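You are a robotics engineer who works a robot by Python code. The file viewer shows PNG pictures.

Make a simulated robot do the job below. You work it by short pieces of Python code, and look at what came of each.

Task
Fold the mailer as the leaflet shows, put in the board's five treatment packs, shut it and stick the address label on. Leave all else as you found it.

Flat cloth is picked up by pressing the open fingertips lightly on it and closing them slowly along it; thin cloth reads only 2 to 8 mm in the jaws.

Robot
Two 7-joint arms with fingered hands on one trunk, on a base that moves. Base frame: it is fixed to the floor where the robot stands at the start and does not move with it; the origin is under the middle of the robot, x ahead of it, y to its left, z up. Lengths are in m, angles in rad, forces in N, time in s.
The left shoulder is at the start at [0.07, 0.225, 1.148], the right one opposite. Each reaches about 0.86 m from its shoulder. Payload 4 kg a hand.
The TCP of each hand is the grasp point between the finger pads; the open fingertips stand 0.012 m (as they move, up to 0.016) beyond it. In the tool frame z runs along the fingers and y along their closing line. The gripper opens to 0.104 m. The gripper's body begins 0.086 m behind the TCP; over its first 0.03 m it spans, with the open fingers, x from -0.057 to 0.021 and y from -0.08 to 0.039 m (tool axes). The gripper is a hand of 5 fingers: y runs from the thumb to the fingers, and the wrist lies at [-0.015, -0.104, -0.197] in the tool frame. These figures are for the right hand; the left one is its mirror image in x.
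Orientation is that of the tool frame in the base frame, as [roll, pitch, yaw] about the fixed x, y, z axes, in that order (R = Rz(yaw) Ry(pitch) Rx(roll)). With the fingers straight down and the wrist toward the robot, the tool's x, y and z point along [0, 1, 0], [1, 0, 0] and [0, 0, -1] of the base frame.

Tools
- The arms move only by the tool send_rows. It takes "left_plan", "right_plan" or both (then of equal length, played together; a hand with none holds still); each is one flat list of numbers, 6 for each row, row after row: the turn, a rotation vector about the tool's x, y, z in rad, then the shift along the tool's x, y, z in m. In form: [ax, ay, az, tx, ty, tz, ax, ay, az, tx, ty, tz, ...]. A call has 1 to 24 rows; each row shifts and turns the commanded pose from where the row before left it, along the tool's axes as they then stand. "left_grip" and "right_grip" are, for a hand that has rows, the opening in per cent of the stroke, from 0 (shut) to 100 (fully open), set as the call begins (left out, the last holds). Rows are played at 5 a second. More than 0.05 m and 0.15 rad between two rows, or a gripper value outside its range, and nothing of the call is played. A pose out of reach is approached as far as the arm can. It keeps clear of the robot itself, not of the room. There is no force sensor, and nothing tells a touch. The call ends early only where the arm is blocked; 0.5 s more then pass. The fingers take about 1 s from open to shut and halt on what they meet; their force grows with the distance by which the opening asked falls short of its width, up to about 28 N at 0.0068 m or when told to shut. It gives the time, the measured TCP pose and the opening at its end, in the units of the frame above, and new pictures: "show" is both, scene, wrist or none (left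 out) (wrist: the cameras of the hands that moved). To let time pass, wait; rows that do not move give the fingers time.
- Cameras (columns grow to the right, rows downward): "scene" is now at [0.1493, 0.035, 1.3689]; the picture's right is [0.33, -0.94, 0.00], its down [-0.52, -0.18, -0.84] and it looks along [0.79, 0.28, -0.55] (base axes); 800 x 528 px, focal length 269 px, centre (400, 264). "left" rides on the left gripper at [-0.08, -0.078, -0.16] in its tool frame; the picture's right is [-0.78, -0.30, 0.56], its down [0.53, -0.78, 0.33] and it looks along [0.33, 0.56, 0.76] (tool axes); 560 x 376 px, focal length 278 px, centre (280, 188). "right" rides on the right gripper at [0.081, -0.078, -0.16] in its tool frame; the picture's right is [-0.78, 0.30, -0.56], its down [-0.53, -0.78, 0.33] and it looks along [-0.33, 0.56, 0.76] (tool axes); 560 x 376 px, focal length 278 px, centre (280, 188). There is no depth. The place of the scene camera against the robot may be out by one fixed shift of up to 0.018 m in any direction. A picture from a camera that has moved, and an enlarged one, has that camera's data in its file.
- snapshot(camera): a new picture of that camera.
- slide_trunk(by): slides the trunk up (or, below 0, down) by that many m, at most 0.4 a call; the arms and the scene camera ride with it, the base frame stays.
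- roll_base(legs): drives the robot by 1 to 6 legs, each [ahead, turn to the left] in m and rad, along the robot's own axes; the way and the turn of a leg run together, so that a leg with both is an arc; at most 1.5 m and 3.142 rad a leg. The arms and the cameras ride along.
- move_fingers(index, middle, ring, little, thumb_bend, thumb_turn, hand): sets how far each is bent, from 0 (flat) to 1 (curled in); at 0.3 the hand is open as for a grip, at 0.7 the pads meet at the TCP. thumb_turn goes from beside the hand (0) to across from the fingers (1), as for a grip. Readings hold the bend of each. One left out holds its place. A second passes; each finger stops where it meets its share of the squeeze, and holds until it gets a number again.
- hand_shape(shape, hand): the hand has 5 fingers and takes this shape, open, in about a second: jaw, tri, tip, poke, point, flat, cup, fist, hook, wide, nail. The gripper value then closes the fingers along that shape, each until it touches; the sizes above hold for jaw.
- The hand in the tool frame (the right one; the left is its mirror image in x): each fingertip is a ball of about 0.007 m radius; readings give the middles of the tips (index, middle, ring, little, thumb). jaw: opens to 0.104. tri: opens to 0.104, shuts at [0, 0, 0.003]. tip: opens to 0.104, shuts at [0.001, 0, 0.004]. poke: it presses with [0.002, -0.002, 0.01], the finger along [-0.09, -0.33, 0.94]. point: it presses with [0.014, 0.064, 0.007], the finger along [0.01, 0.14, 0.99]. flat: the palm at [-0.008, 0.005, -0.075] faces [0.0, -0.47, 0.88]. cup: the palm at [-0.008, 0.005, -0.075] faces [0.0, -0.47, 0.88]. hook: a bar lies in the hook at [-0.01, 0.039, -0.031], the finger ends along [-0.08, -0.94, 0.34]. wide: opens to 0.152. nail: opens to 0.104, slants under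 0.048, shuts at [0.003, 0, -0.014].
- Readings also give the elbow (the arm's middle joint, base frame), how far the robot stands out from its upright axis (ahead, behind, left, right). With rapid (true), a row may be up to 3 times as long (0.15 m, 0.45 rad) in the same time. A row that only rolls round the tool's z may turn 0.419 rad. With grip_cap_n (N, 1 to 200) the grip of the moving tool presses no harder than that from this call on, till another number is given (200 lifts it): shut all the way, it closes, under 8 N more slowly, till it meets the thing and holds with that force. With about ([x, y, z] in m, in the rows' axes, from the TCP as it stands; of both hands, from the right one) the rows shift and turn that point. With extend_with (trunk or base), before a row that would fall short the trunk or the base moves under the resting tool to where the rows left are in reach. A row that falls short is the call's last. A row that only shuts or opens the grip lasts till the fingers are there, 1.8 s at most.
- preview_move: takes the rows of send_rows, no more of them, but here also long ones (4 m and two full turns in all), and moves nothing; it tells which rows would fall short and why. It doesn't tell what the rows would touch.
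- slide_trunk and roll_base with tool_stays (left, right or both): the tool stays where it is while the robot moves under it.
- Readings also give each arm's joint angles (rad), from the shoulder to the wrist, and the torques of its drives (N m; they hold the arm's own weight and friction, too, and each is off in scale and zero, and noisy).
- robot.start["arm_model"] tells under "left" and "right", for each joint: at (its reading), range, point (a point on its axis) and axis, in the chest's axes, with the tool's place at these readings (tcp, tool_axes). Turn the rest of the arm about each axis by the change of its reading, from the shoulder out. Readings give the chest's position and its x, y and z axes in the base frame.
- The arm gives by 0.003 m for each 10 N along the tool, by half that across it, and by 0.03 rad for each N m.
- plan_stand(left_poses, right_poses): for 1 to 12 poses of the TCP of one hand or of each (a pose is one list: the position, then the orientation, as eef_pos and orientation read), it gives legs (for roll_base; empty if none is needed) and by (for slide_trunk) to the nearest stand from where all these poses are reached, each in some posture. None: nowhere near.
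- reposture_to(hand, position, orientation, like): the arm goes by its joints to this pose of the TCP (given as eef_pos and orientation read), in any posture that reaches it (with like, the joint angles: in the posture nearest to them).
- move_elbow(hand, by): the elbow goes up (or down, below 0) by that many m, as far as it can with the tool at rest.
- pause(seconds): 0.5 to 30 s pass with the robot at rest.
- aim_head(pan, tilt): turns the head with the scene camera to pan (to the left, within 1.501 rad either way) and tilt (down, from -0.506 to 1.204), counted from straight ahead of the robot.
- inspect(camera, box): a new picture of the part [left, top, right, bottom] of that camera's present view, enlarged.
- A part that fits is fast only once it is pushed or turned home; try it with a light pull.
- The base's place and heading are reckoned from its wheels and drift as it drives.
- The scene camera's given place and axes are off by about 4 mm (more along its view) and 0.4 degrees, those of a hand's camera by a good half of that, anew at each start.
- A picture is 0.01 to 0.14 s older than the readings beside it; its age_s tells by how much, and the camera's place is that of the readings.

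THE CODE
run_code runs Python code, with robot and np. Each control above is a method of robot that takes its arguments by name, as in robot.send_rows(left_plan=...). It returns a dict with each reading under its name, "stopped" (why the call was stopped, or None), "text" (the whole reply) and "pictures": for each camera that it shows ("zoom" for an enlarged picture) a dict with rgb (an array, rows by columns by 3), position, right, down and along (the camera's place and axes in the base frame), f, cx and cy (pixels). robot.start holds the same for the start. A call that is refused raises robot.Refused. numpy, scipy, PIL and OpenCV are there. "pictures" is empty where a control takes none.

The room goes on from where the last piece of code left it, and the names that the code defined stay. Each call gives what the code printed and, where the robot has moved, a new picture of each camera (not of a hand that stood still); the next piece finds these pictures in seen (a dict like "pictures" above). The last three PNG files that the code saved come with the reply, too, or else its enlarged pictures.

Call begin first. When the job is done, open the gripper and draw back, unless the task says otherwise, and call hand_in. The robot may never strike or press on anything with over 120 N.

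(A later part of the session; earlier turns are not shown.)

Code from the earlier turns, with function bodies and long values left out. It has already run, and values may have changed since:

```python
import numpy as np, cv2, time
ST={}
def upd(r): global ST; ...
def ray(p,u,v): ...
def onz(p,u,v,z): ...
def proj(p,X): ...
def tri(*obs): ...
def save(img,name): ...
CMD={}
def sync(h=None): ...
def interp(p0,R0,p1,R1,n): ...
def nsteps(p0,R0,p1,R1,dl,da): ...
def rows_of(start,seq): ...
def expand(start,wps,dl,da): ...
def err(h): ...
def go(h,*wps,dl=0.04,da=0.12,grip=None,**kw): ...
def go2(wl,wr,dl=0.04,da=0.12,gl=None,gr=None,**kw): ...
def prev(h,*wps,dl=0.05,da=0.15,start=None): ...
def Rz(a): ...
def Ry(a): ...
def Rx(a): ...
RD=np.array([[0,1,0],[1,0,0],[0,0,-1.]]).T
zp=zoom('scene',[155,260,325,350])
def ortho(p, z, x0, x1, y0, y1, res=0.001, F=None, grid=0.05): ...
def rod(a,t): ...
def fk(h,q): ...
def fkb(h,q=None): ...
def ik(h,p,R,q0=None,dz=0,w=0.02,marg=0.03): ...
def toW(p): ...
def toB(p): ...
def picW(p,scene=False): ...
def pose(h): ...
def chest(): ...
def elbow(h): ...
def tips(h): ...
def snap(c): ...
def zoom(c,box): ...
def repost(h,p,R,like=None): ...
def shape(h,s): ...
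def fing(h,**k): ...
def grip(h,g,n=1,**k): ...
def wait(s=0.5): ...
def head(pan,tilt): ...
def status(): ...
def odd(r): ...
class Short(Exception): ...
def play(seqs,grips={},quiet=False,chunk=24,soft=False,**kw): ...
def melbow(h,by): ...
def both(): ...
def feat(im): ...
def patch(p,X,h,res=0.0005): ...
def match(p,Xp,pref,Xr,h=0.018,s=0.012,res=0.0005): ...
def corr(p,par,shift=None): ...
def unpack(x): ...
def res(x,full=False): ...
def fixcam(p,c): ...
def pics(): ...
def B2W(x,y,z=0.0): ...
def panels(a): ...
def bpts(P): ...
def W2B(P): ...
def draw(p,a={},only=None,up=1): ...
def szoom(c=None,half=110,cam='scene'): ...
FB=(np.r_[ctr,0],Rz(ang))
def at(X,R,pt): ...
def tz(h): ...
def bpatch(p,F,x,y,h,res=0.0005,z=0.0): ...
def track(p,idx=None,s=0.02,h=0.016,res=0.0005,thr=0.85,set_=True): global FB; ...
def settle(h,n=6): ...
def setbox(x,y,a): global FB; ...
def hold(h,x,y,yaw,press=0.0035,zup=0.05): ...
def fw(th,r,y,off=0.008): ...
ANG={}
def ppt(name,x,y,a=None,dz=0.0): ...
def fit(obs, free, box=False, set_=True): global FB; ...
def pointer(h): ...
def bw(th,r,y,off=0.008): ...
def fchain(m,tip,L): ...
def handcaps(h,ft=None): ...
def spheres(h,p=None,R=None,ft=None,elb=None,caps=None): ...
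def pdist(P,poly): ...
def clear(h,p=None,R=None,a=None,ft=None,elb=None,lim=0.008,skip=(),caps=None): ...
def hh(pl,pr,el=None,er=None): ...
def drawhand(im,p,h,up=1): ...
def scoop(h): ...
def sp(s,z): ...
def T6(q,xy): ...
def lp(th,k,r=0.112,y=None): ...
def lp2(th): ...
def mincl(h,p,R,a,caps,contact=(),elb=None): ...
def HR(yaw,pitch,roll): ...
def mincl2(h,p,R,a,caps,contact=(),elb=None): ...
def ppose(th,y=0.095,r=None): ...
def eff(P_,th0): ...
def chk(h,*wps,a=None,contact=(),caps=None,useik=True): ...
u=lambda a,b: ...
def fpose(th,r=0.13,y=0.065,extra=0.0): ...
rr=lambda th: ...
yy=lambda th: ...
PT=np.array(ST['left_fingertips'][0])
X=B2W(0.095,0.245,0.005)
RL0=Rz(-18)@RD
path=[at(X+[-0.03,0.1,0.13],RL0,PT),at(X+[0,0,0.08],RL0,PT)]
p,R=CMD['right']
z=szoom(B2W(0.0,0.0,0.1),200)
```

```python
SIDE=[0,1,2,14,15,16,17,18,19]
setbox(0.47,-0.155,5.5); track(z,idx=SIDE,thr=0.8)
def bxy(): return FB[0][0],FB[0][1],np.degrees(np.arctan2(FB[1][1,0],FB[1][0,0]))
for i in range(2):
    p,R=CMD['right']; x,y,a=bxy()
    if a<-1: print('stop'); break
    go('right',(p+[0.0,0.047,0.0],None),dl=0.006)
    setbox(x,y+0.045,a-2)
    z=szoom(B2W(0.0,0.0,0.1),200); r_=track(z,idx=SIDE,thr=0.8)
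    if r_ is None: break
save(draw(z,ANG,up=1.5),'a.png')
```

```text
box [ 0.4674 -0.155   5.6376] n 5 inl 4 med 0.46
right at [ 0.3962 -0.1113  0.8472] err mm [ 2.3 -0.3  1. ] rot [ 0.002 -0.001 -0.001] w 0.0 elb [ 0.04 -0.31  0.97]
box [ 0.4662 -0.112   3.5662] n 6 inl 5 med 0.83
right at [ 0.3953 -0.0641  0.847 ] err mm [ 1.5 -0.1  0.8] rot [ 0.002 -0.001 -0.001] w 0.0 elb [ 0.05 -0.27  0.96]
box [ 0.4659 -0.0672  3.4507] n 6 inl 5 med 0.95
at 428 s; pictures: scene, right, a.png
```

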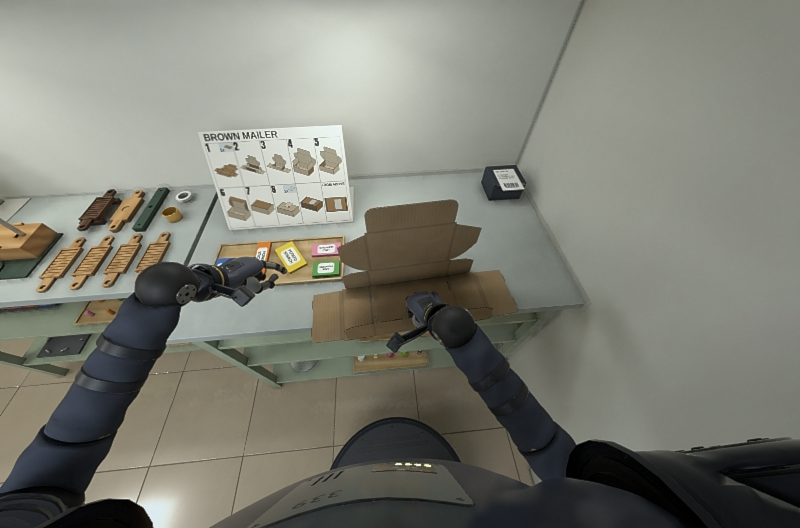

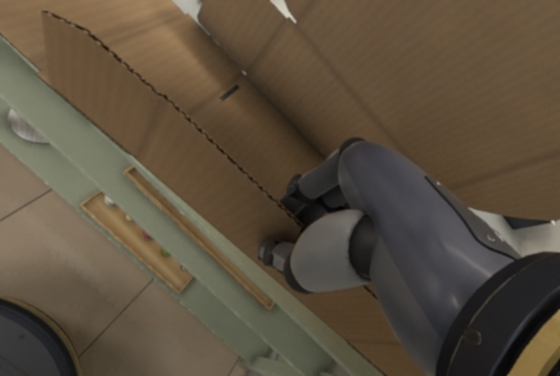

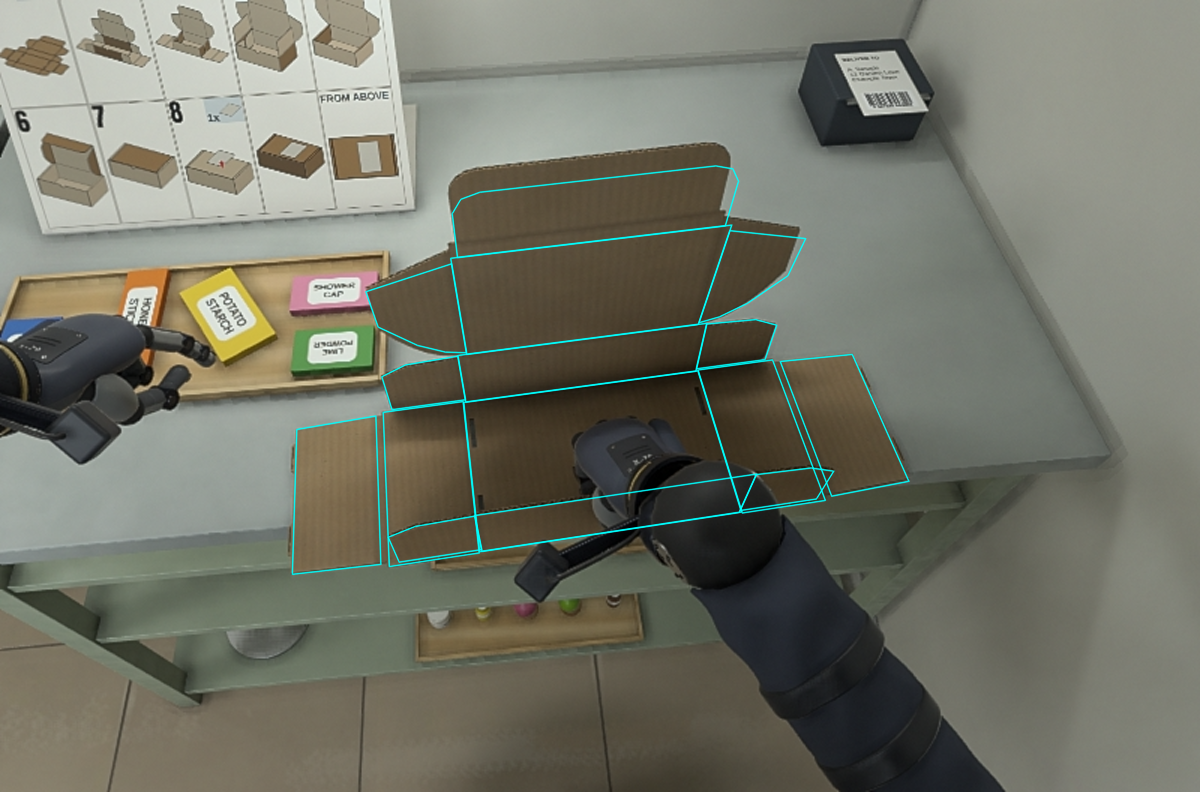

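```python
p,R=CMD['right']
go('right',(p+[0.004,0.0,0.0],Rz(-3)@R),da=0.03)
grip('right',45,n=4)
p,R=CMD['right']; go('right',(p+[0,0,0.075],None),dl=0.025); sync('right')
setbox(0.47,-0.067,1)
z=szoom(B2W(0.0,0.0,0.1),200); track(z,idx=SIDE,thr=0.8); ANG.update(B=89,L=3,F=89)
path=[(B2W(-0.01,-0.045,0.115),HR(70,0,0)),(B2W(-0.01,-0.045,0.04),HR(70,0,0))]
chk('right',*path); go('right',*path,grip=70); settle('right')
hold('right',-0.008,-0.045,70,press=0.006,zup=0.02)
fing('left',index=0.12); settle('left'); PE=np.array(ST['left_fingertips'][0]); print(ST['left_fingertips']); capsL=handcaps('left')
z=szoom(B2W(0.0,0.0,0.1),200); track(z,idx=SIDE,thr=0.8); save(draw(z,ANG,up=1.5),'a.png')
def earpt(fb,s,al,r,h,off=0.008):
    a=np.radians(al);k=1 if fb=='B' else -1
    e=np.array([-k*np.sin(a),s*np.cos(a)]);n=np.array([k*np.cos(a),s*np.sin(a)])
    q=np.array([k*0.075,s*0.114])+r*e+off*n
    return B2W(q[0],q[1],h)
ct=[('idx3','EBl'),('idx2','EBl')]
for al in (0,25,50,90,115,138):
    out=[]
    for yaw in (-120,-105,-90,-75,-60):
      for pitch in (0,15,30):
        for roll in (-20,0,20):
            P_=at(earpt('B',1,al,0.056,0.04),HR(yaw,pitch,roll),PE)
            m=mincl2('left',*P_,dict(ANG,EBl=al),capsL,ct); out.append((round(float(m[0])*1000,1),yaw,pitch,roll,m[1]))
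    out.sort(key=lambda x:-x[0]); print(al,out[:5])
```

```text
right at [ 0.3978 -0.0655  0.8459] err mm [-0.1 -1.5 -0.3] rot [ 0.003 -0.001  0.001] w 0.0 elb [ 0.04 -0.26  0.96]
right at [ 0.398  -0.0653  0.8459] err mm [ 0.2 -1.3 -0.3] rot [ 0.001 -0.001  0.001] w 0.0467 elb [ 0.04 -0.26  0.96]
right at [ 0.3982 -0.0641  0.9228] err mm [ 0.3 -0.1  1.6] rot [ 0.001 -0.001  0.001] w 0.0467 elb [ 0.09 -0.26  0.96]
box [ 0.4695 -0.0665  2.4595] n 6 inl 5 med 0.64
chk right min clear 25.1 mm lit1/L step 10 / 18 ik 0.000 elb y -0.35 z 0.97 q [ 0.29  0.47 -0.44  1.68  1.02 -1.3  -0.84]
right at [ 0.4609 -0.1119  0.8415] err mm [-0.6 -0.1 -2.7] rot [ 0.     0.002 -0.001] w 0.0708 elb [ 0.16 -0.35  1.01]
right at [ 0.4639 -0.1114  0.8136] err mm [0.4 0.4 4.3] rot [ 0.003 -0.004 -0.002] w 0.0702 elb [ 0.16 -0.35  1.01]
tips [-1.5  0.7  2.9 15.3 -1.4]
[[-0.0095, 0.0809, -0.0098], [0.0093, -0.0072, -0.057], [0.0249, -0.0101, -0.0631], [0.0371, -0.0093, -0.0672], [-0.0175, 0.0311, -0.0269]]
box [ 0.4686 -0.0668  2.3692] n 4 inl 4 med 0.43
0 [(14.8, -120, 0, -20, 'mid1/board'), (14.8, -105, 0, -20, 'mid1/board'), (14.8, -90, 0, -20, 'mid1/board'), (12.5, -75, 0, -20, 'idx1/EBl'), (11.7, -120, 0, 0, 'idx1/EBl')]
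25 [(16.3, -75, 0, -20, 'idx1/EBl'), (15.0, -90, 0, -20, 'rng1/board'), (14.9, -105, 0, -20, 'rng1/board'), (14.8, -120, 0, -20, 'mid1/board'), (14.1, -60, 0, -20, 'idx1/EBl')]
50 [(20.1, -60, 15, -20, 'idx1/EBl'), (19.1, -90, 15, 0, 'idx1/EBl'), (18.6, -90, 0, -20, 'idx1/EBl'), (18.6, -75, 0, -20, 'idx1/EBl'), (18.4, -75, 15, -20, 'lit1/board')]
90 [(25.6, -60, 15, -20, 'idx1/EBl'), (24.9, -75, 15, -20, 'idx1/EBl'), (23.2, -90, 15, 0, 'idx1/EBl'), (22.9, -75, 15, 0, 'idx1/EBl'), (21.4, -105, 15, 0, 'rng1/Wl')]
115 [(23.9, -60, 15, -20, 'idx1/EBl'), (23.1, -75, 15, 0, 'idx1/EBl'), (20.3, -75, 15, -20, 'idx1/EBl'), (18.6, -75, 0, 20, 'idx1/EBl'), (18.4, -90, 0, 20, 'lit1/Wl')]
138 [(22.6, -60, 15, 0, 'idx1/EBl'), (20.1, -75, 0, 20, 'idx1/EBl'), (19.6, -60, 0, 20, 'idx1/EBl'), (18.2, -60, 15, -20, 'idx1/EBl'), (16.4, -75, 15, 20, 'th1/Sl')]
at 439 s; pictures: scene, right, left, a.png
```

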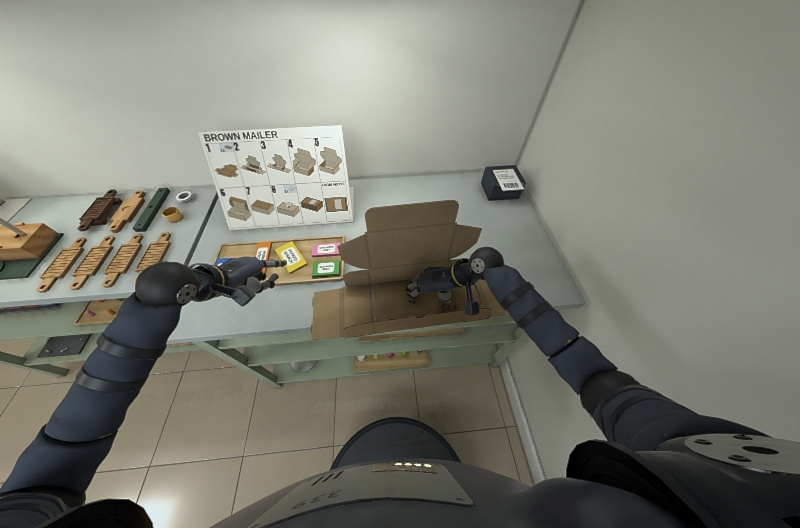

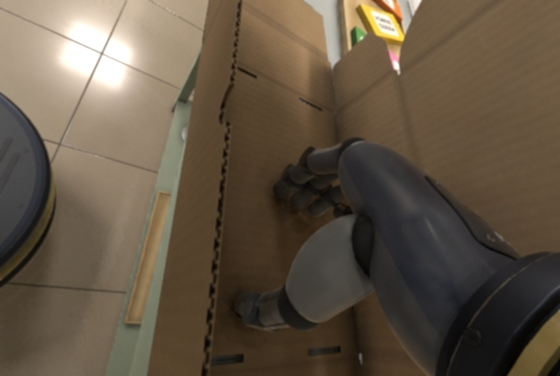

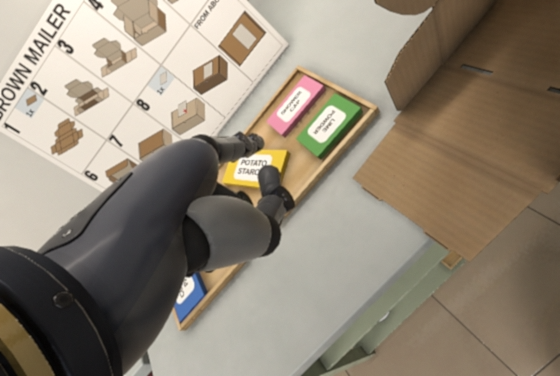

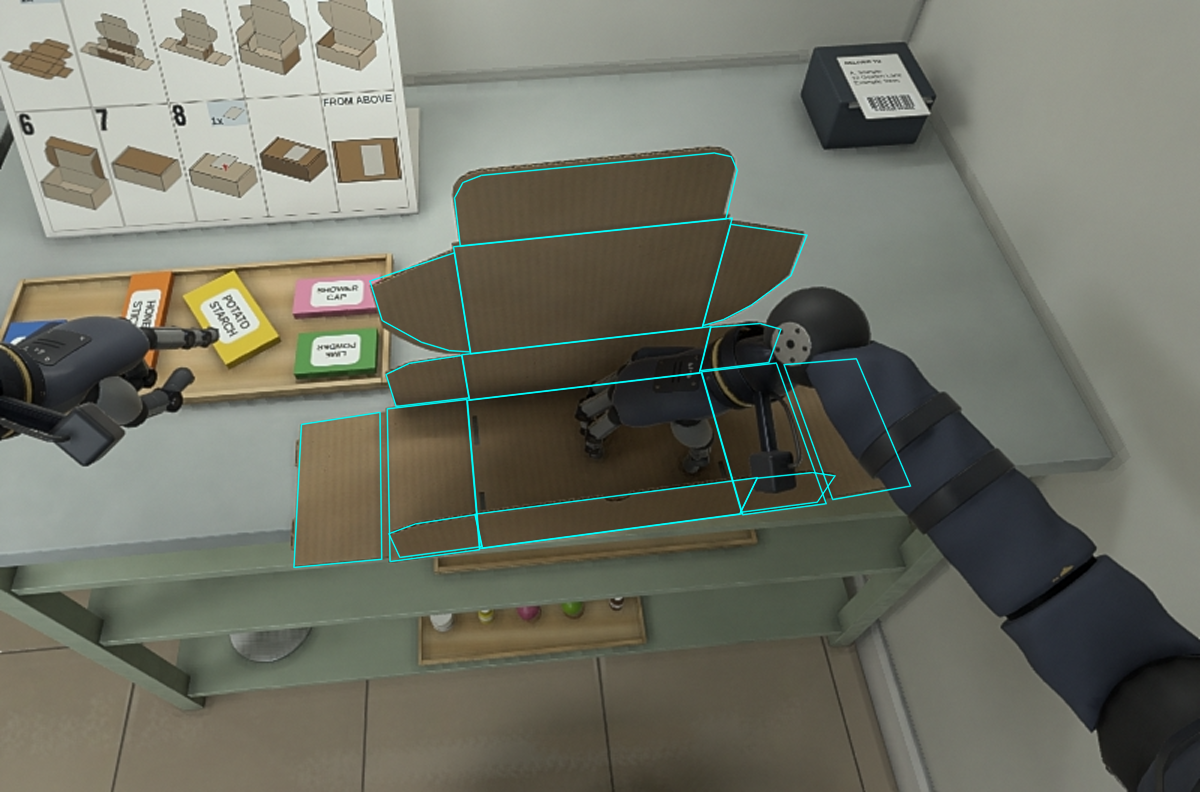

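```python
def epose(fb,s,al,PE_,r=0.056,off=0.008):
    KA=[0,45,90,140]
    if fb=='B': yaw=np.interp(al,KA,[-98,-95,-85,-68]);pit=np.interp(al,KA,[3,8,12,12]);rol=np.interp(al,KA,[-10,-8,0,0]);h=np.interp(al,KA,[0.044,0.04,0.034,0.03])
    else: yaw=np.interp(al,KA,[-40,-60,-85,-105]);pit=np.interp(al,KA,[5,5,5,5]);rol=0;h=np.interp(al,KA,[0.04,0.038,0.036,0.036])
    return at(earpt(fb,s,al,r,h,off),HR(yaw*s,pit,rol*s),PE_)
P0=epose('B',1,0,PE,off=0.022)
path=[(P0[0]+[0,0.07,0.06],P0[1]),(P0[0]+[0,0.04,0.003],P0[1]),P0]
if chk('left',*path)>0.003:
    go('left',path[0]); sync('left'); go('left',*path[1:],dl=0.015)
    go('left',*[epose('B',1,a,PE) for a in range(0,139,10)],epose('B',1,138,PE),dl=0.012)
print(ST['left_fingertips'][0],PE)
z=szoom(B2W(0.0,0.06,0.05),130); track(z,idx=SIDE,thr=0.8); save(draw(z,dict(ANG,EBl=138),up=1.5),'a.png')
```

```text
chk left min clear 8.0 mm idx3/board step 21 / 24 ik 0.000 elb y 0.29 z 1.04 q [ 1.    0.16 -0.56  0.33  1.25 -1.53 -1.71]
left at [0.5753 0.257  0.893 ] err mm [1.3 0.9 0.3] rot [-0.005  0.004 -0.005] w 0.039 elb [0.33 0.35 1.13]
left at [0.5746 0.187  0.8312] err mm [ 0.6  0.9 -1.5] rot [ 0.007 -0.007  0.003] w 0.039 elb [0.34 0.3  1.12]
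left at [0.4766 0.0909 0.8109] err mm [1.9 4.3 2.9] rot [-0.022 -0.007  0.008] w 0.0401 elb [0.15 0.36 0.99]
[-0.0083, 0.0831, -0.0107] [-0.0095  0.0809 -0.0098]
track failed []
at 447 s; pictures: scene, left, a.png
```

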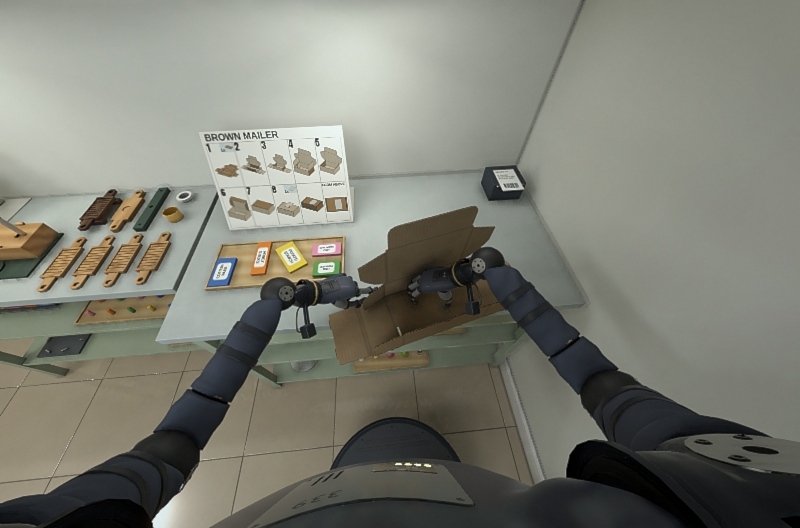

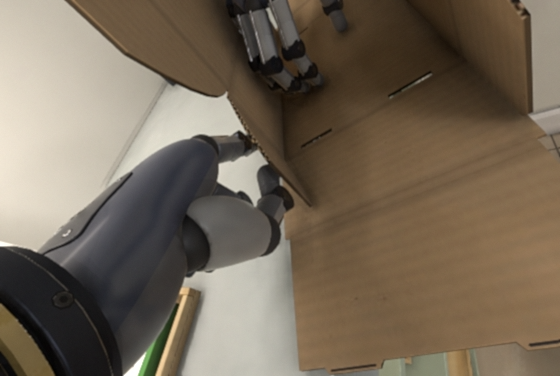

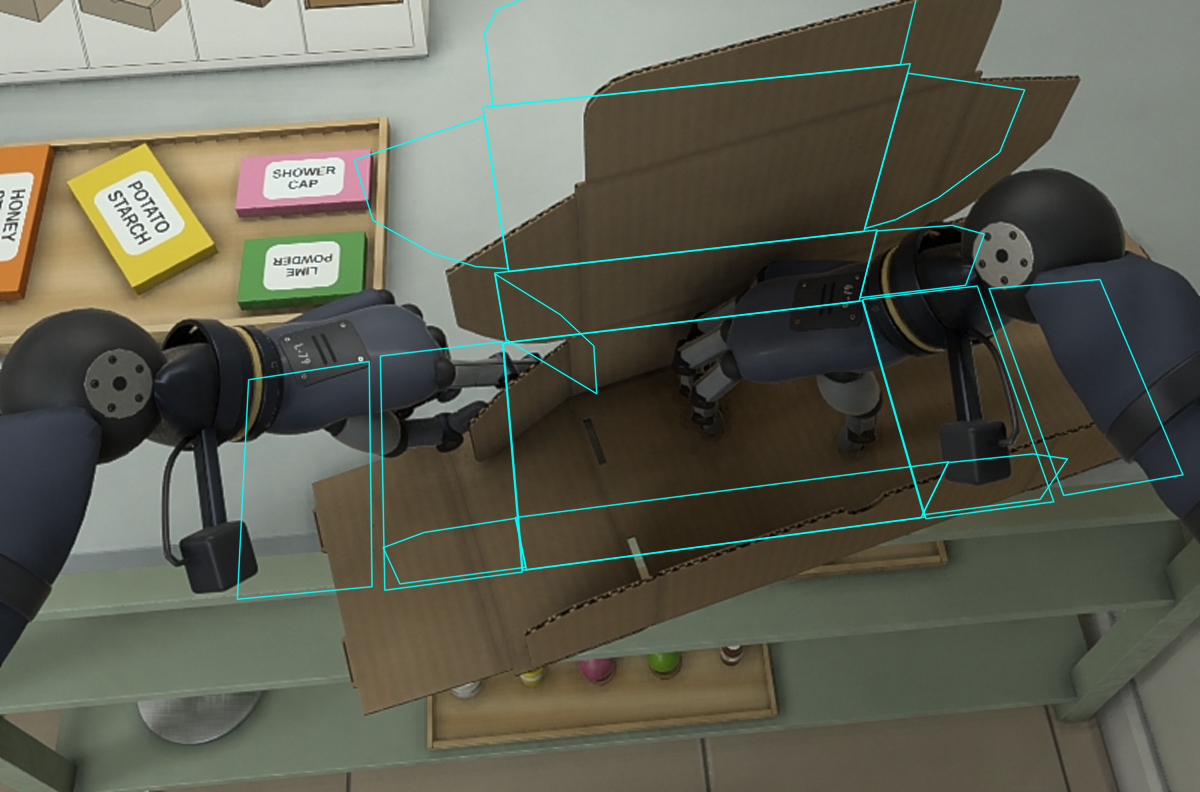

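```python
setbox(0.45,-0.09,17); ANG['EBl']=20; ANG['Sl']=0
fit([(z,'Il',70,274,*u(313,484)),(z,'Il',-70,274,*u(364,714)),(z,'EFl',-134,184,*u(526,633)),(z,'Wl',269,173,*u(446,272)),(z,'Wr',269,-173,*u(1080,76)),(z,'EBl',134,184,*u(470,428)),(z,'base',40,110,*u(595,441)),(z,'F',-151,0,*u(889,492)),(z,'L',299,106,*u(575,185)),(z,'B',151,114,*u(572,338))],['B','L','F','EBl','Sl'],box=True)
save(draw(z,ANG,up=1.5),'a.png')
zz=zoom('left',[215,100,365,230]); save(zz['rgb'],'b.png')
zz=snap('right'); save(cv2.resize(zz['rgb'],None,fx=2,fy=2),'c.png')
print(W2B(tips('left')),W2B(tips('right')),ST['right_joint torques'],ST['left_joint torques'])
```

```text
{'B': 96.3, 'L': -1.6, 'F': 87.3, 'EBl': 19.6, 'Sl': 2.6} box [ 0.4564 -0.1179] 15.43 res mm [ 1.3  3.7  3.6  2.8  1.5  0.9  1.1 10.6  3.4  2.1]
[[0.0788 0.1171 0.0363]
 [0.0814 0.2172 0.0605]
 [0.0962 0.2237 0.0657]
 [0.1082 0.2258 0.0698]
 [0.0615 0.1694 0.0401]] [[ 0.0258  0.0361  0.006 ]
 [ 0.042   0.0302  0.0064]
 [ 0.0556  0.0247  0.0106]
 [ 0.0664  0.0147  0.0225]
 [-0.016  -0.0362  0.0065]] [6.48, 1.47, 0.88, 2.87, 0.13, 0.42, 0.02] [8.28, -0.7, 0.68, 6.28, 1.6, 0.08, -0.06]
at 447 s; pictures: a.png, b.png, c.png
```

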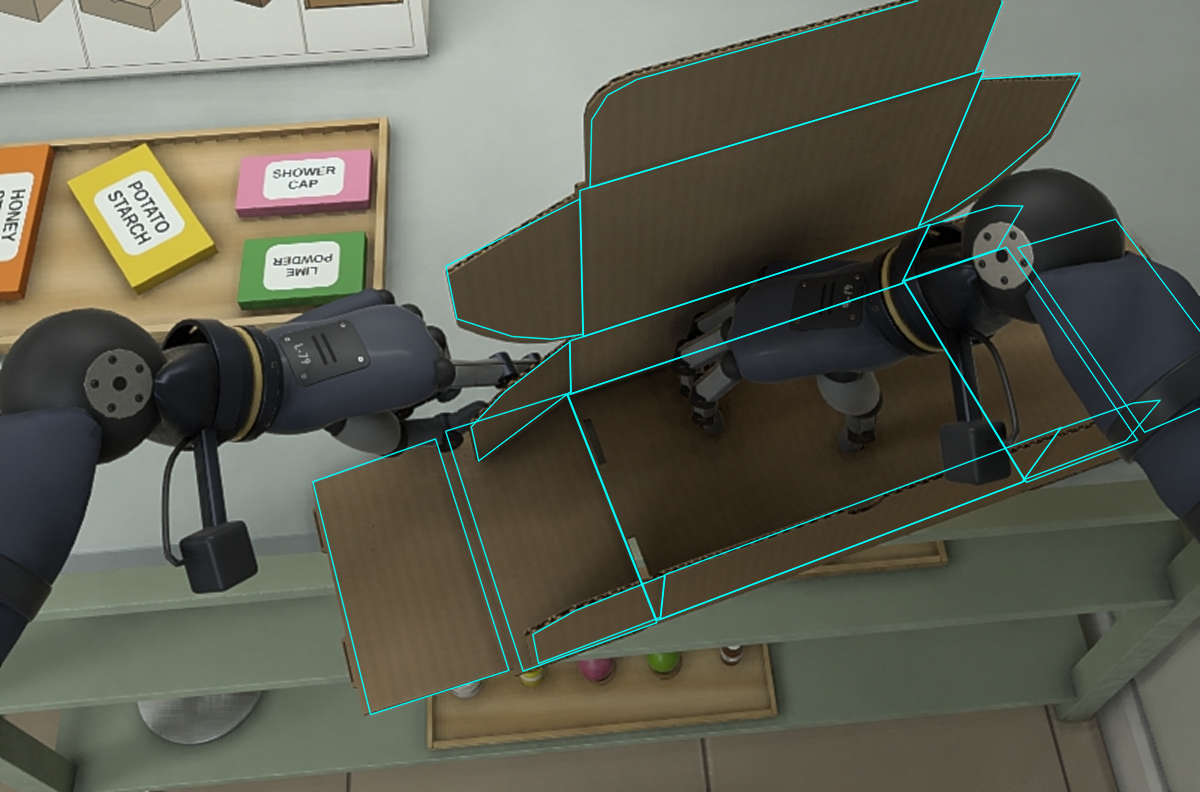

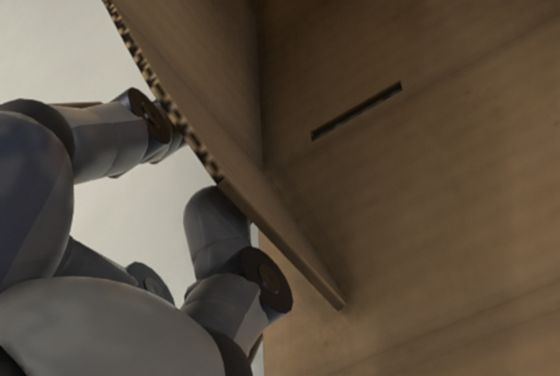

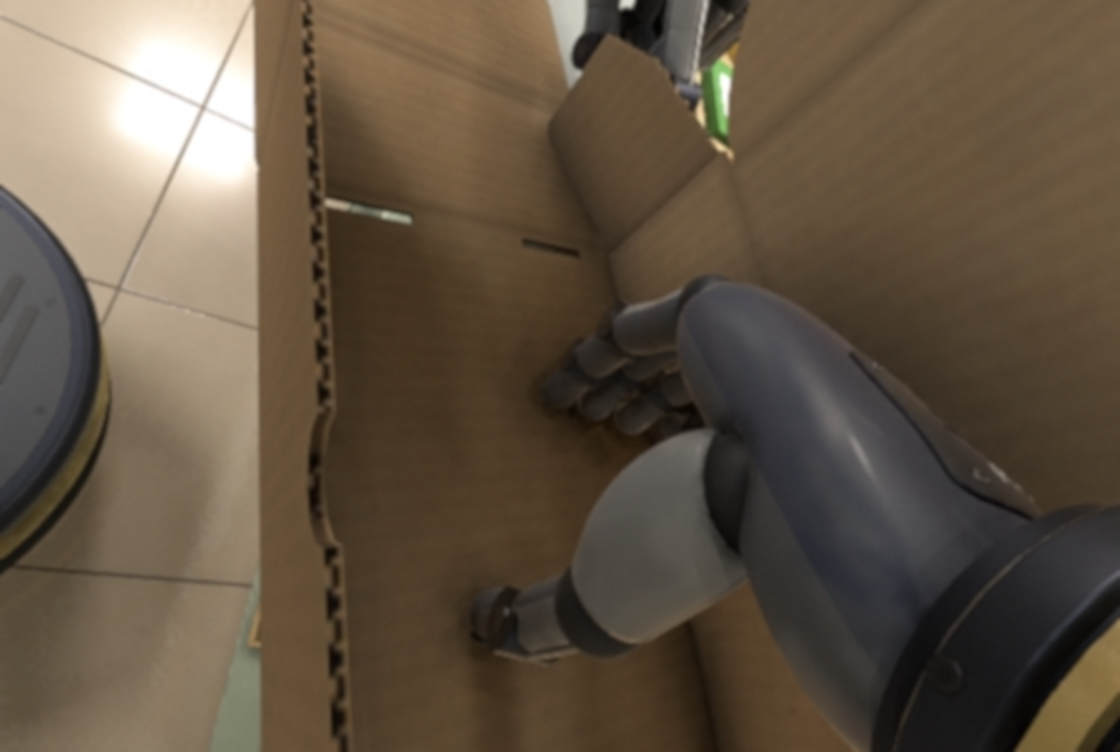

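```python
p,R=CMD['left']
go('left',(p+[0.012,0.008,0.003],None),(p+[0.03,0.03,0.012],None),(p+[0.04,0.07,0.03],None),dl=0.006)
wait(0.5)
z=szoom(B2W(0.0,0.04,0.05),150); track(z,idx=SIDE,thr=0.8); save(draw(z,dict(ANG,B=90,EBl=0,Sl=0),up=1.5),'a.png')
zz=zoom('left',[260,60,460,200]); save(zz['rgb'],'b.png')
```

```text
left at [0.5161 0.1561 0.8377] err mm [ 1.4 -0.5 -0.3] rot [ 0.003 -0.005  0.008] w 0.0394 elb [0.18 0.38 1.01]
box [ 0.4524 -0.1172 14.0479] n 5 inl 4 med 0.82
at 452 s; pictures: scene, left, a.png, b.png
```

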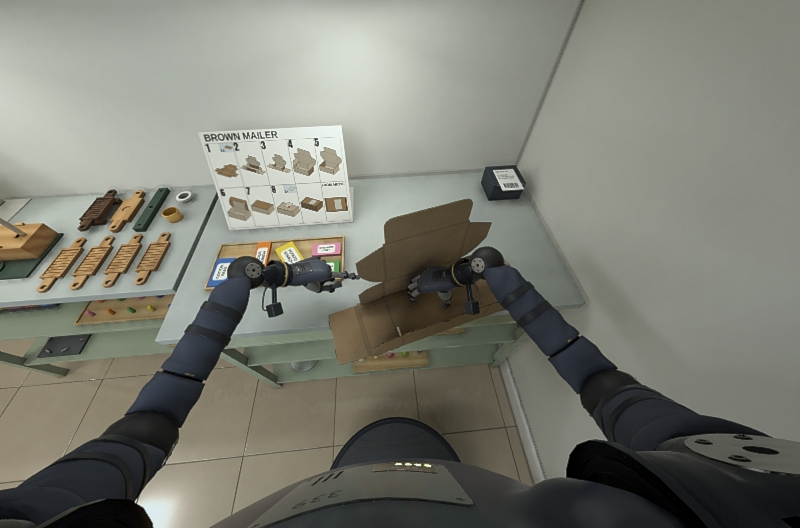

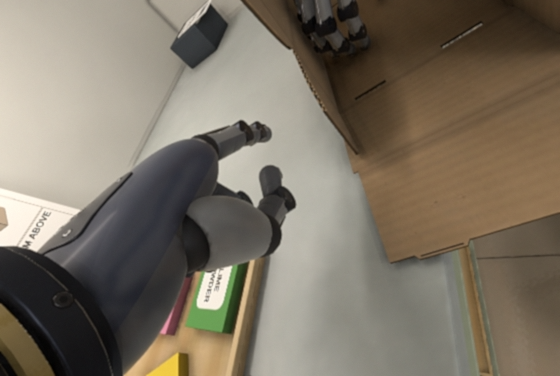

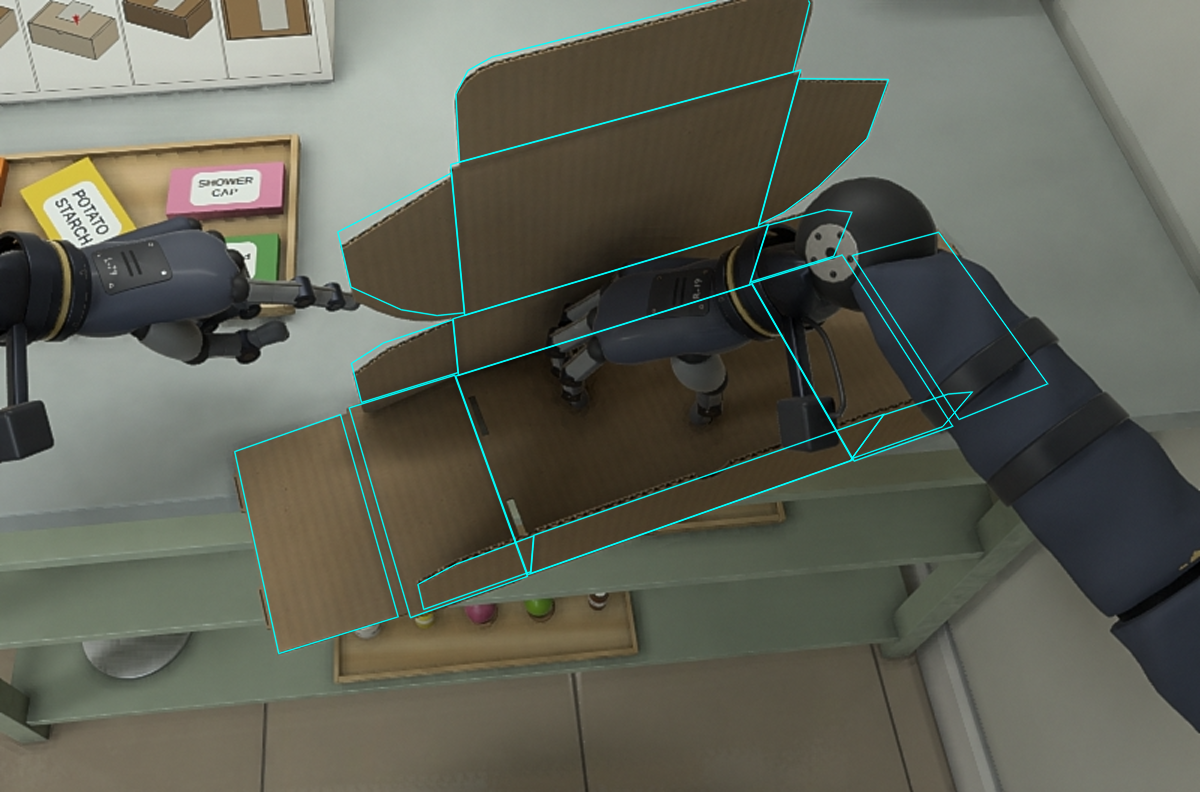

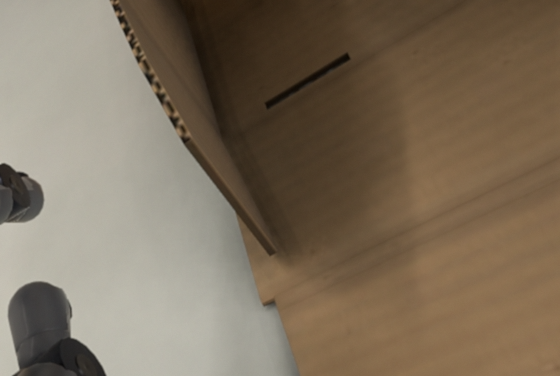

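```python
ANG.update(B=90,L=1,EBl=5,Sl=0,F=89)
p,R=CMD['left']; go('left',(p+[-0.02,0.12,0.08],None))
p,R=CMD['right']; go('right',(p+[0,0,0.02],None),dl=0.01); sync('right')
path=[(B2W(-0.02,-0.01,0.05),HR(60,0,0)),(B2W(-0.025,-0.01,0.115),HR(55,0,0)),(B2W(-0.076,0.0,0.115),HR(5,0,0))]
chk('right',*path); go('right',*path,dl=0.02)
z=szoom(B2W(0.0,0.0,0.05),170); track(z,idx=SIDE,thr=0.8)
shape('right','tri'); grip('right',40,n=3); settle('right'); print(ST['right_fingertips'])
path=[(B2W(-0.076,0.0,0.115),HR(3,0,0)),(B2W(-0.076,0.0,0.05),HR(3,0,0))]
chk('right',*path); go('right',*path,dl=0.025)
grip('right',0,n=6); print(ST['right_fingertips'])
z=szoom(B2W(0.0,0.0,0.05),170); track(z,idx=SIDE,thr=0.8); save(draw(z,ANG,up=1.5),'a.png')
```

```text
left at [0.4965 0.2759 0.9178] err mm [ 1.8 -0.6 -0.2] rot [ 0.    -0.005  0.005] w 0.0394 elb [0.15 0.46 1.05]
right at [ 0.4627 -0.1119  0.829 ] err mm [-0.7 -0.1 -0.3] rot [ 0.002  0.    -0.002] w 0.0732 elb [ 0.17 -0.35  1.01]
chk right min clear 6.3 mm lit3/B step 0 / 19 ik 0.000 elb y -0.39 z 0.98 q [-0.11  0.42 -0.29  2.36  0.27 -1.45  0.21]
right at [ 0.3784 -0.1356  0.9184] err mm [-0.3  0.  -0.8] rot [-0.003 -0.002  0.001] w 0.0733 elb [ 0.05 -0.34  0.98]
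box [ 0.4541 -0.1173 14.369 ] n 7 inl 4 med 0.75
right at [ 0.3786 -0.1359  0.9179] err mm [-0.  -0.3 -1.3] rot [-0.003  0.001  0.003] w 0.0408 elb [ 0.05 -0.34  0.98]
[[0.009, 0.0281, 0.004], [-0.0084, 0.0283, 0.0038], [-0.0245, -0.0084, -0.0559], [-0.0363, -0.0076, -0.0617], [0.0005, -0.0291, 0.0024]]
chk right min clear 3.9 mm rng2/F step 6 / 7 ik 0.000 elb y -0.34 z 0.98 q [-0.18  0.44 -0.36  2.2   0.19 -1.22  0.26]
right at [ 0.3796 -0.1362  0.8527] err mm [-0.8 -0.1 -1.5] rot [-0.004  0.     0.   ] w 0.0412 elb [ 0.02 -0.34  0.99]
right at [ 0.3795 -0.1362  0.8531] err mm [-0.9 -0.1 -1.1] rot [-0.004 -0.002  0.   ] w 0.0001 elb [ 0.02 -0.33  0.99]
[[0.0081, 0.0041, 0.0034], [-0.0079, 0.003, 0.0034], [-0.0261, -0.0055, -0.0652], [-0.0366, -0.0059, -0.0698], [0.0003, -0.0082, 0.0025]]
box [ 0.4531 -0.1173 14.2355] n 7 inl 5 med 0.76
at 465 s; pictures: scene, right, left, a.png
```

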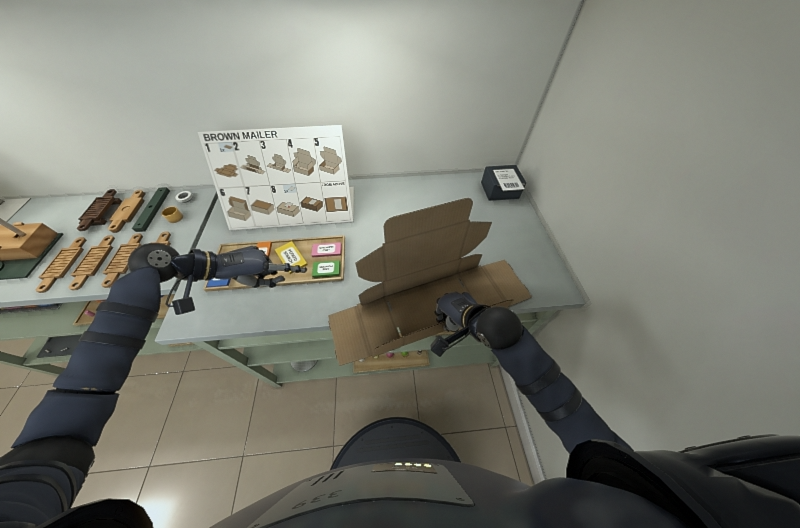

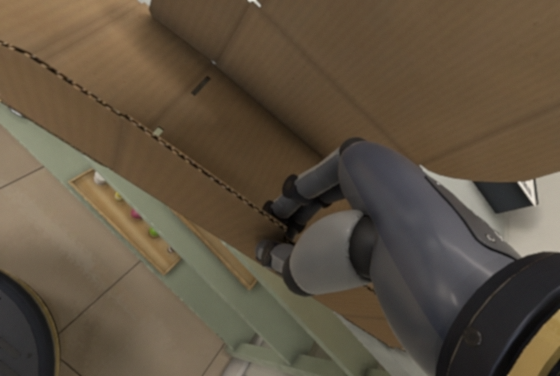

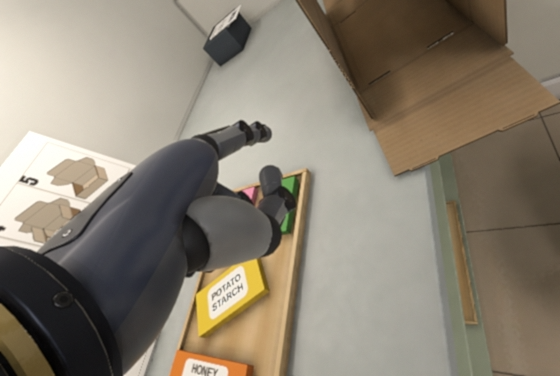

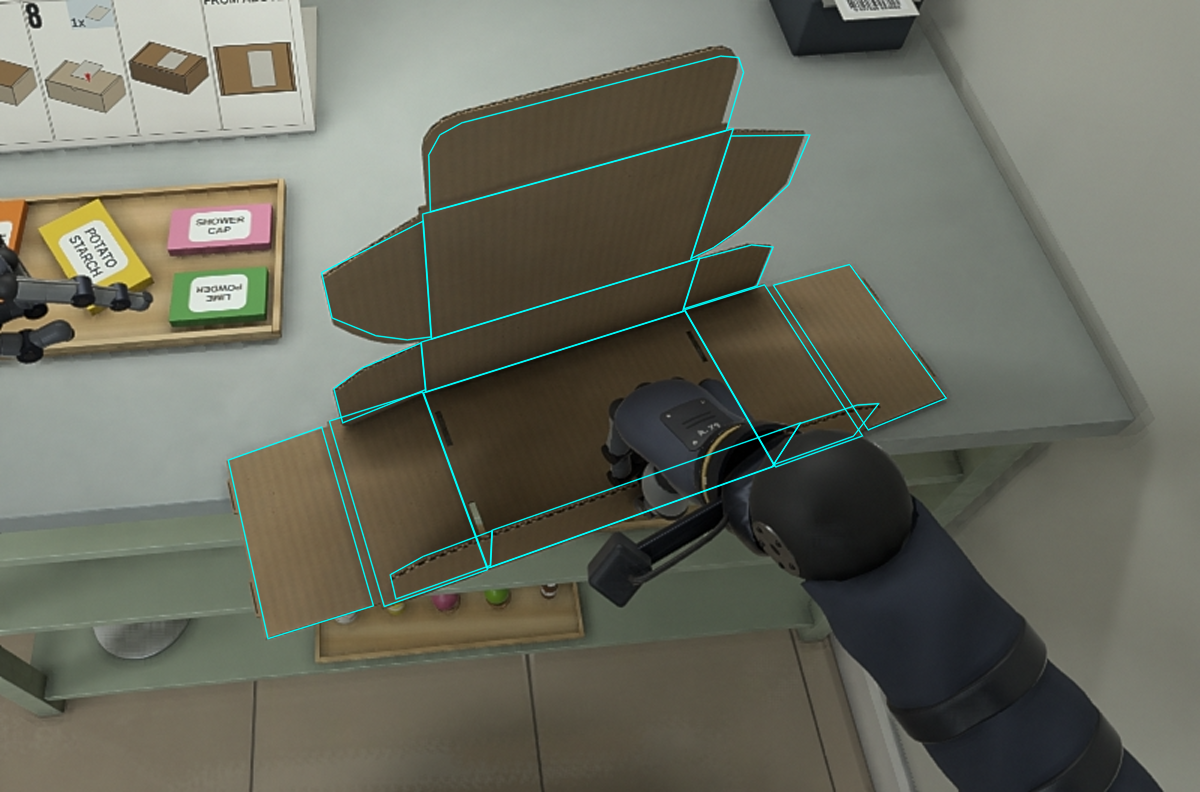

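```python
def movebox(h,x,y,a,dz=0.0,dl=0.006,tr=True,idx=None):
    p,R=CMD[h];pb=(p-FB[0])@FB[1];Rb=FB[1].T@R
    x0,y0,a0=bxy();n=max(1,int(abs(a-a0)/3));w=[]
    for i in range(1,n+1):
        t=i/n;Q=Rz(a0+(a-a0)*t);w.append((Q@pb+[x0+(x-x0)*t,y0+(y-y0)*t,dz*t],Q@Rb))
    go(h,*w,dl=dl,da=0.03);setbox(x,y,a)
    if tr:
        z=szoom(B2W(0.0,0.0,0.05),170);track(z,idx=idx or SIDE,thr=0.8);return z
z=movebox('right',0.468,-0.075,6,dz=0.001)
z=movebox('right',0.474,-0.07,1)
save(draw(z,ANG,up=1.5),'a.png')
def HD(yaw,slope,roll): return FB[1]@Rz(yaw)@Ry(slope)@Rx(roll)@Ry(-40)@RD
capsL=handcaps('left')
ct=[('idx3','EBl'),('idx2','EBl')]
for al in (0,25,50,90,115,138):
    out=[]
    for yaw in (-100,-85,-70):
      for sl in (25,35,45):
        for roll in (-90,-70,-50):
            P_=at(earpt('B',1,al,0.056,0.035),HD(yaw,sl,roll),PE)
            m=mincl2('left',*P_,dict(ANG,EBl=al),capsL,ct); out.append((round(float(m[0])*1000,1),yaw,sl,roll,m[1],P_))
    out.sort(key=lambda x:-x[0]); print(al)
    for o in out[:4]:
        q=ik('left',*o[5]); print('   ',o[:5],round(q[1],4),q[0].round(2))
```

```text
right at [ 0.3935 -0.0839  0.8535] err mm [ 0.1 -0.7 -1.7] rot [ 0.001 -0.     0.004] w 0.0001 elb [ 0.04 -0.27  0.96]
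box [ 0.4653 -0.0744  6.4943] n 6 inl 4 med 0.7
right at [ 0.4006 -0.0718  0.8525] err mm [-0.9  0.1 -2.7] rot [-0.003 -0.004  0.005] w 0.0001 elb [ 0.05 -0.26  0.96]
box [ 0.4731 -0.0682  2.5291] n 6 inl 4 med 1.17
0
    (16.0, -100, 45, -90, 'idx2/board') 0.0 [ 0.77  0.27 -0.5   0.75  1.3  -1.7  -0.11]
    (15.3, -100, 45, -70, 'lit1/board') 0.0 [ 0.8   0.26 -0.54  0.74  1.25 -1.67 -0.44]
    (14.8, -85, 45, -70, 'idx1/EBl') 0.0 [ 0.6   0.36 -0.47  1.1   1.28 -1.54 -0.11]
    (14.5, -85, 45, -90, 'idx2/board') 0.0 [ 0.56  0.36 -0.43  1.12  1.33 -1.54  0.21]
25
    (21.7, -100, 45, -70, 'lit1/board') 0.0 [ 0.71  0.32 -0.54  0.93  1.28 -1.67 -0.35]
    (20.6, -85, 35, -90, 'th2/EBl') 0.0 [ 0.47  0.39 -0.4   1.12  1.5  -1.5   0.08]
    (20.3, -100, 45, -90, 'th2/EBl') 0.0 [ 0.68  0.32 -0.5   0.94  1.33 -1.7  -0.02]
    (20.1, -85, 45, -70, 'th2/EBl') 0.0 [ 0.52  0.4  -0.46  1.23  1.28 -1.53 -0.05]
50
    (26.1, -85, 35, -70, 'idx1/EBl') 0.0 [ 0.43  0.41 -0.43  1.23  1.43 -1.46 -0.18]
    (25.6, -100, 45, -90, 'th2/EBl') 0.0 [ 0.6   0.34 -0.5   1.08  1.34 -1.68  0.05]
    (25.5, -85, 35, -90, 'th2/EBl') 0.0 [ 0.4   0.41 -0.41  1.24  1.5  -1.47  0.13]
    (24.0, -70, 35, -70, 'idx1/EBl') 0.0 [ 0.23  0.43 -0.34  1.49  1.33 -1.27  0.07]
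90
    (27.9, -70, 35, -90, 'mid2/EFl') 0.0 [ 0.14  0.35 -0.31  1.57  1.3  -1.25  0.42]
    (26.8, -85, 35, -90, 'idx1/EBl') 0.0 [ 0.35  0.38 -0.43  1.33  1.45 -1.42  0.2 ]
    (25.9, -70, 35, -70, 'idx1/EBl') 0.0 [ 0.18  0.37 -0.35  1.56  1.24 -1.26  0.13]
    (25.7, -70, 45, -90, 'idx1/EBl') 0.0 [ 0.18  0.29 -0.3   1.64  1.08 -1.41  0.61]
115
    (23.7, -70, 35, -90, 'idx1/EBl') 0.0 [ 0.15  0.29 -0.32  1.56  1.24 -1.25  0.44]
    (20.5, -70, 35, -70, 'idx1/EBl') 0.0 [ 0.19  0.31 -0.36  1.55  1.19 -1.26  0.16]
    (19.2, -70, 45, -90, 'idx1/EBl') 0.0 [ 0.19  0.22 -0.31  1.63  1.02 -1.42  0.62]
    (18.3, -70, 35, -50, 'idx1/EBl') 0.0 [ 0.22  0.33 -0.4   1.56  1.12 -1.24 -0.12]
138
    (16.5, -70, 25, -50, 'idx1/EBl') 0.0 [ 0.22  0.29 -0.39  1.42  1.3  -1.12 -0.34]
    (15.6, -70, 25, -90, 'lit1/Sl') 0.0 [ 0.17  0.27 -0.35  1.4   1.45 -1.14  0.21]
    (13.8, -70, 35, -90, 'idx1/EBl') 0.0 [ 0.19  0.23 -0.33  1.52  1.2  -1.25  0.45]
    (13.6, -70, 25, -70, 'lit1/Sl') 0.0 [ 0.2   0.28 -0.37  1.41  1.37 -1.14 -0.07]
at 469 s; pictures: scene, right, a.png
```

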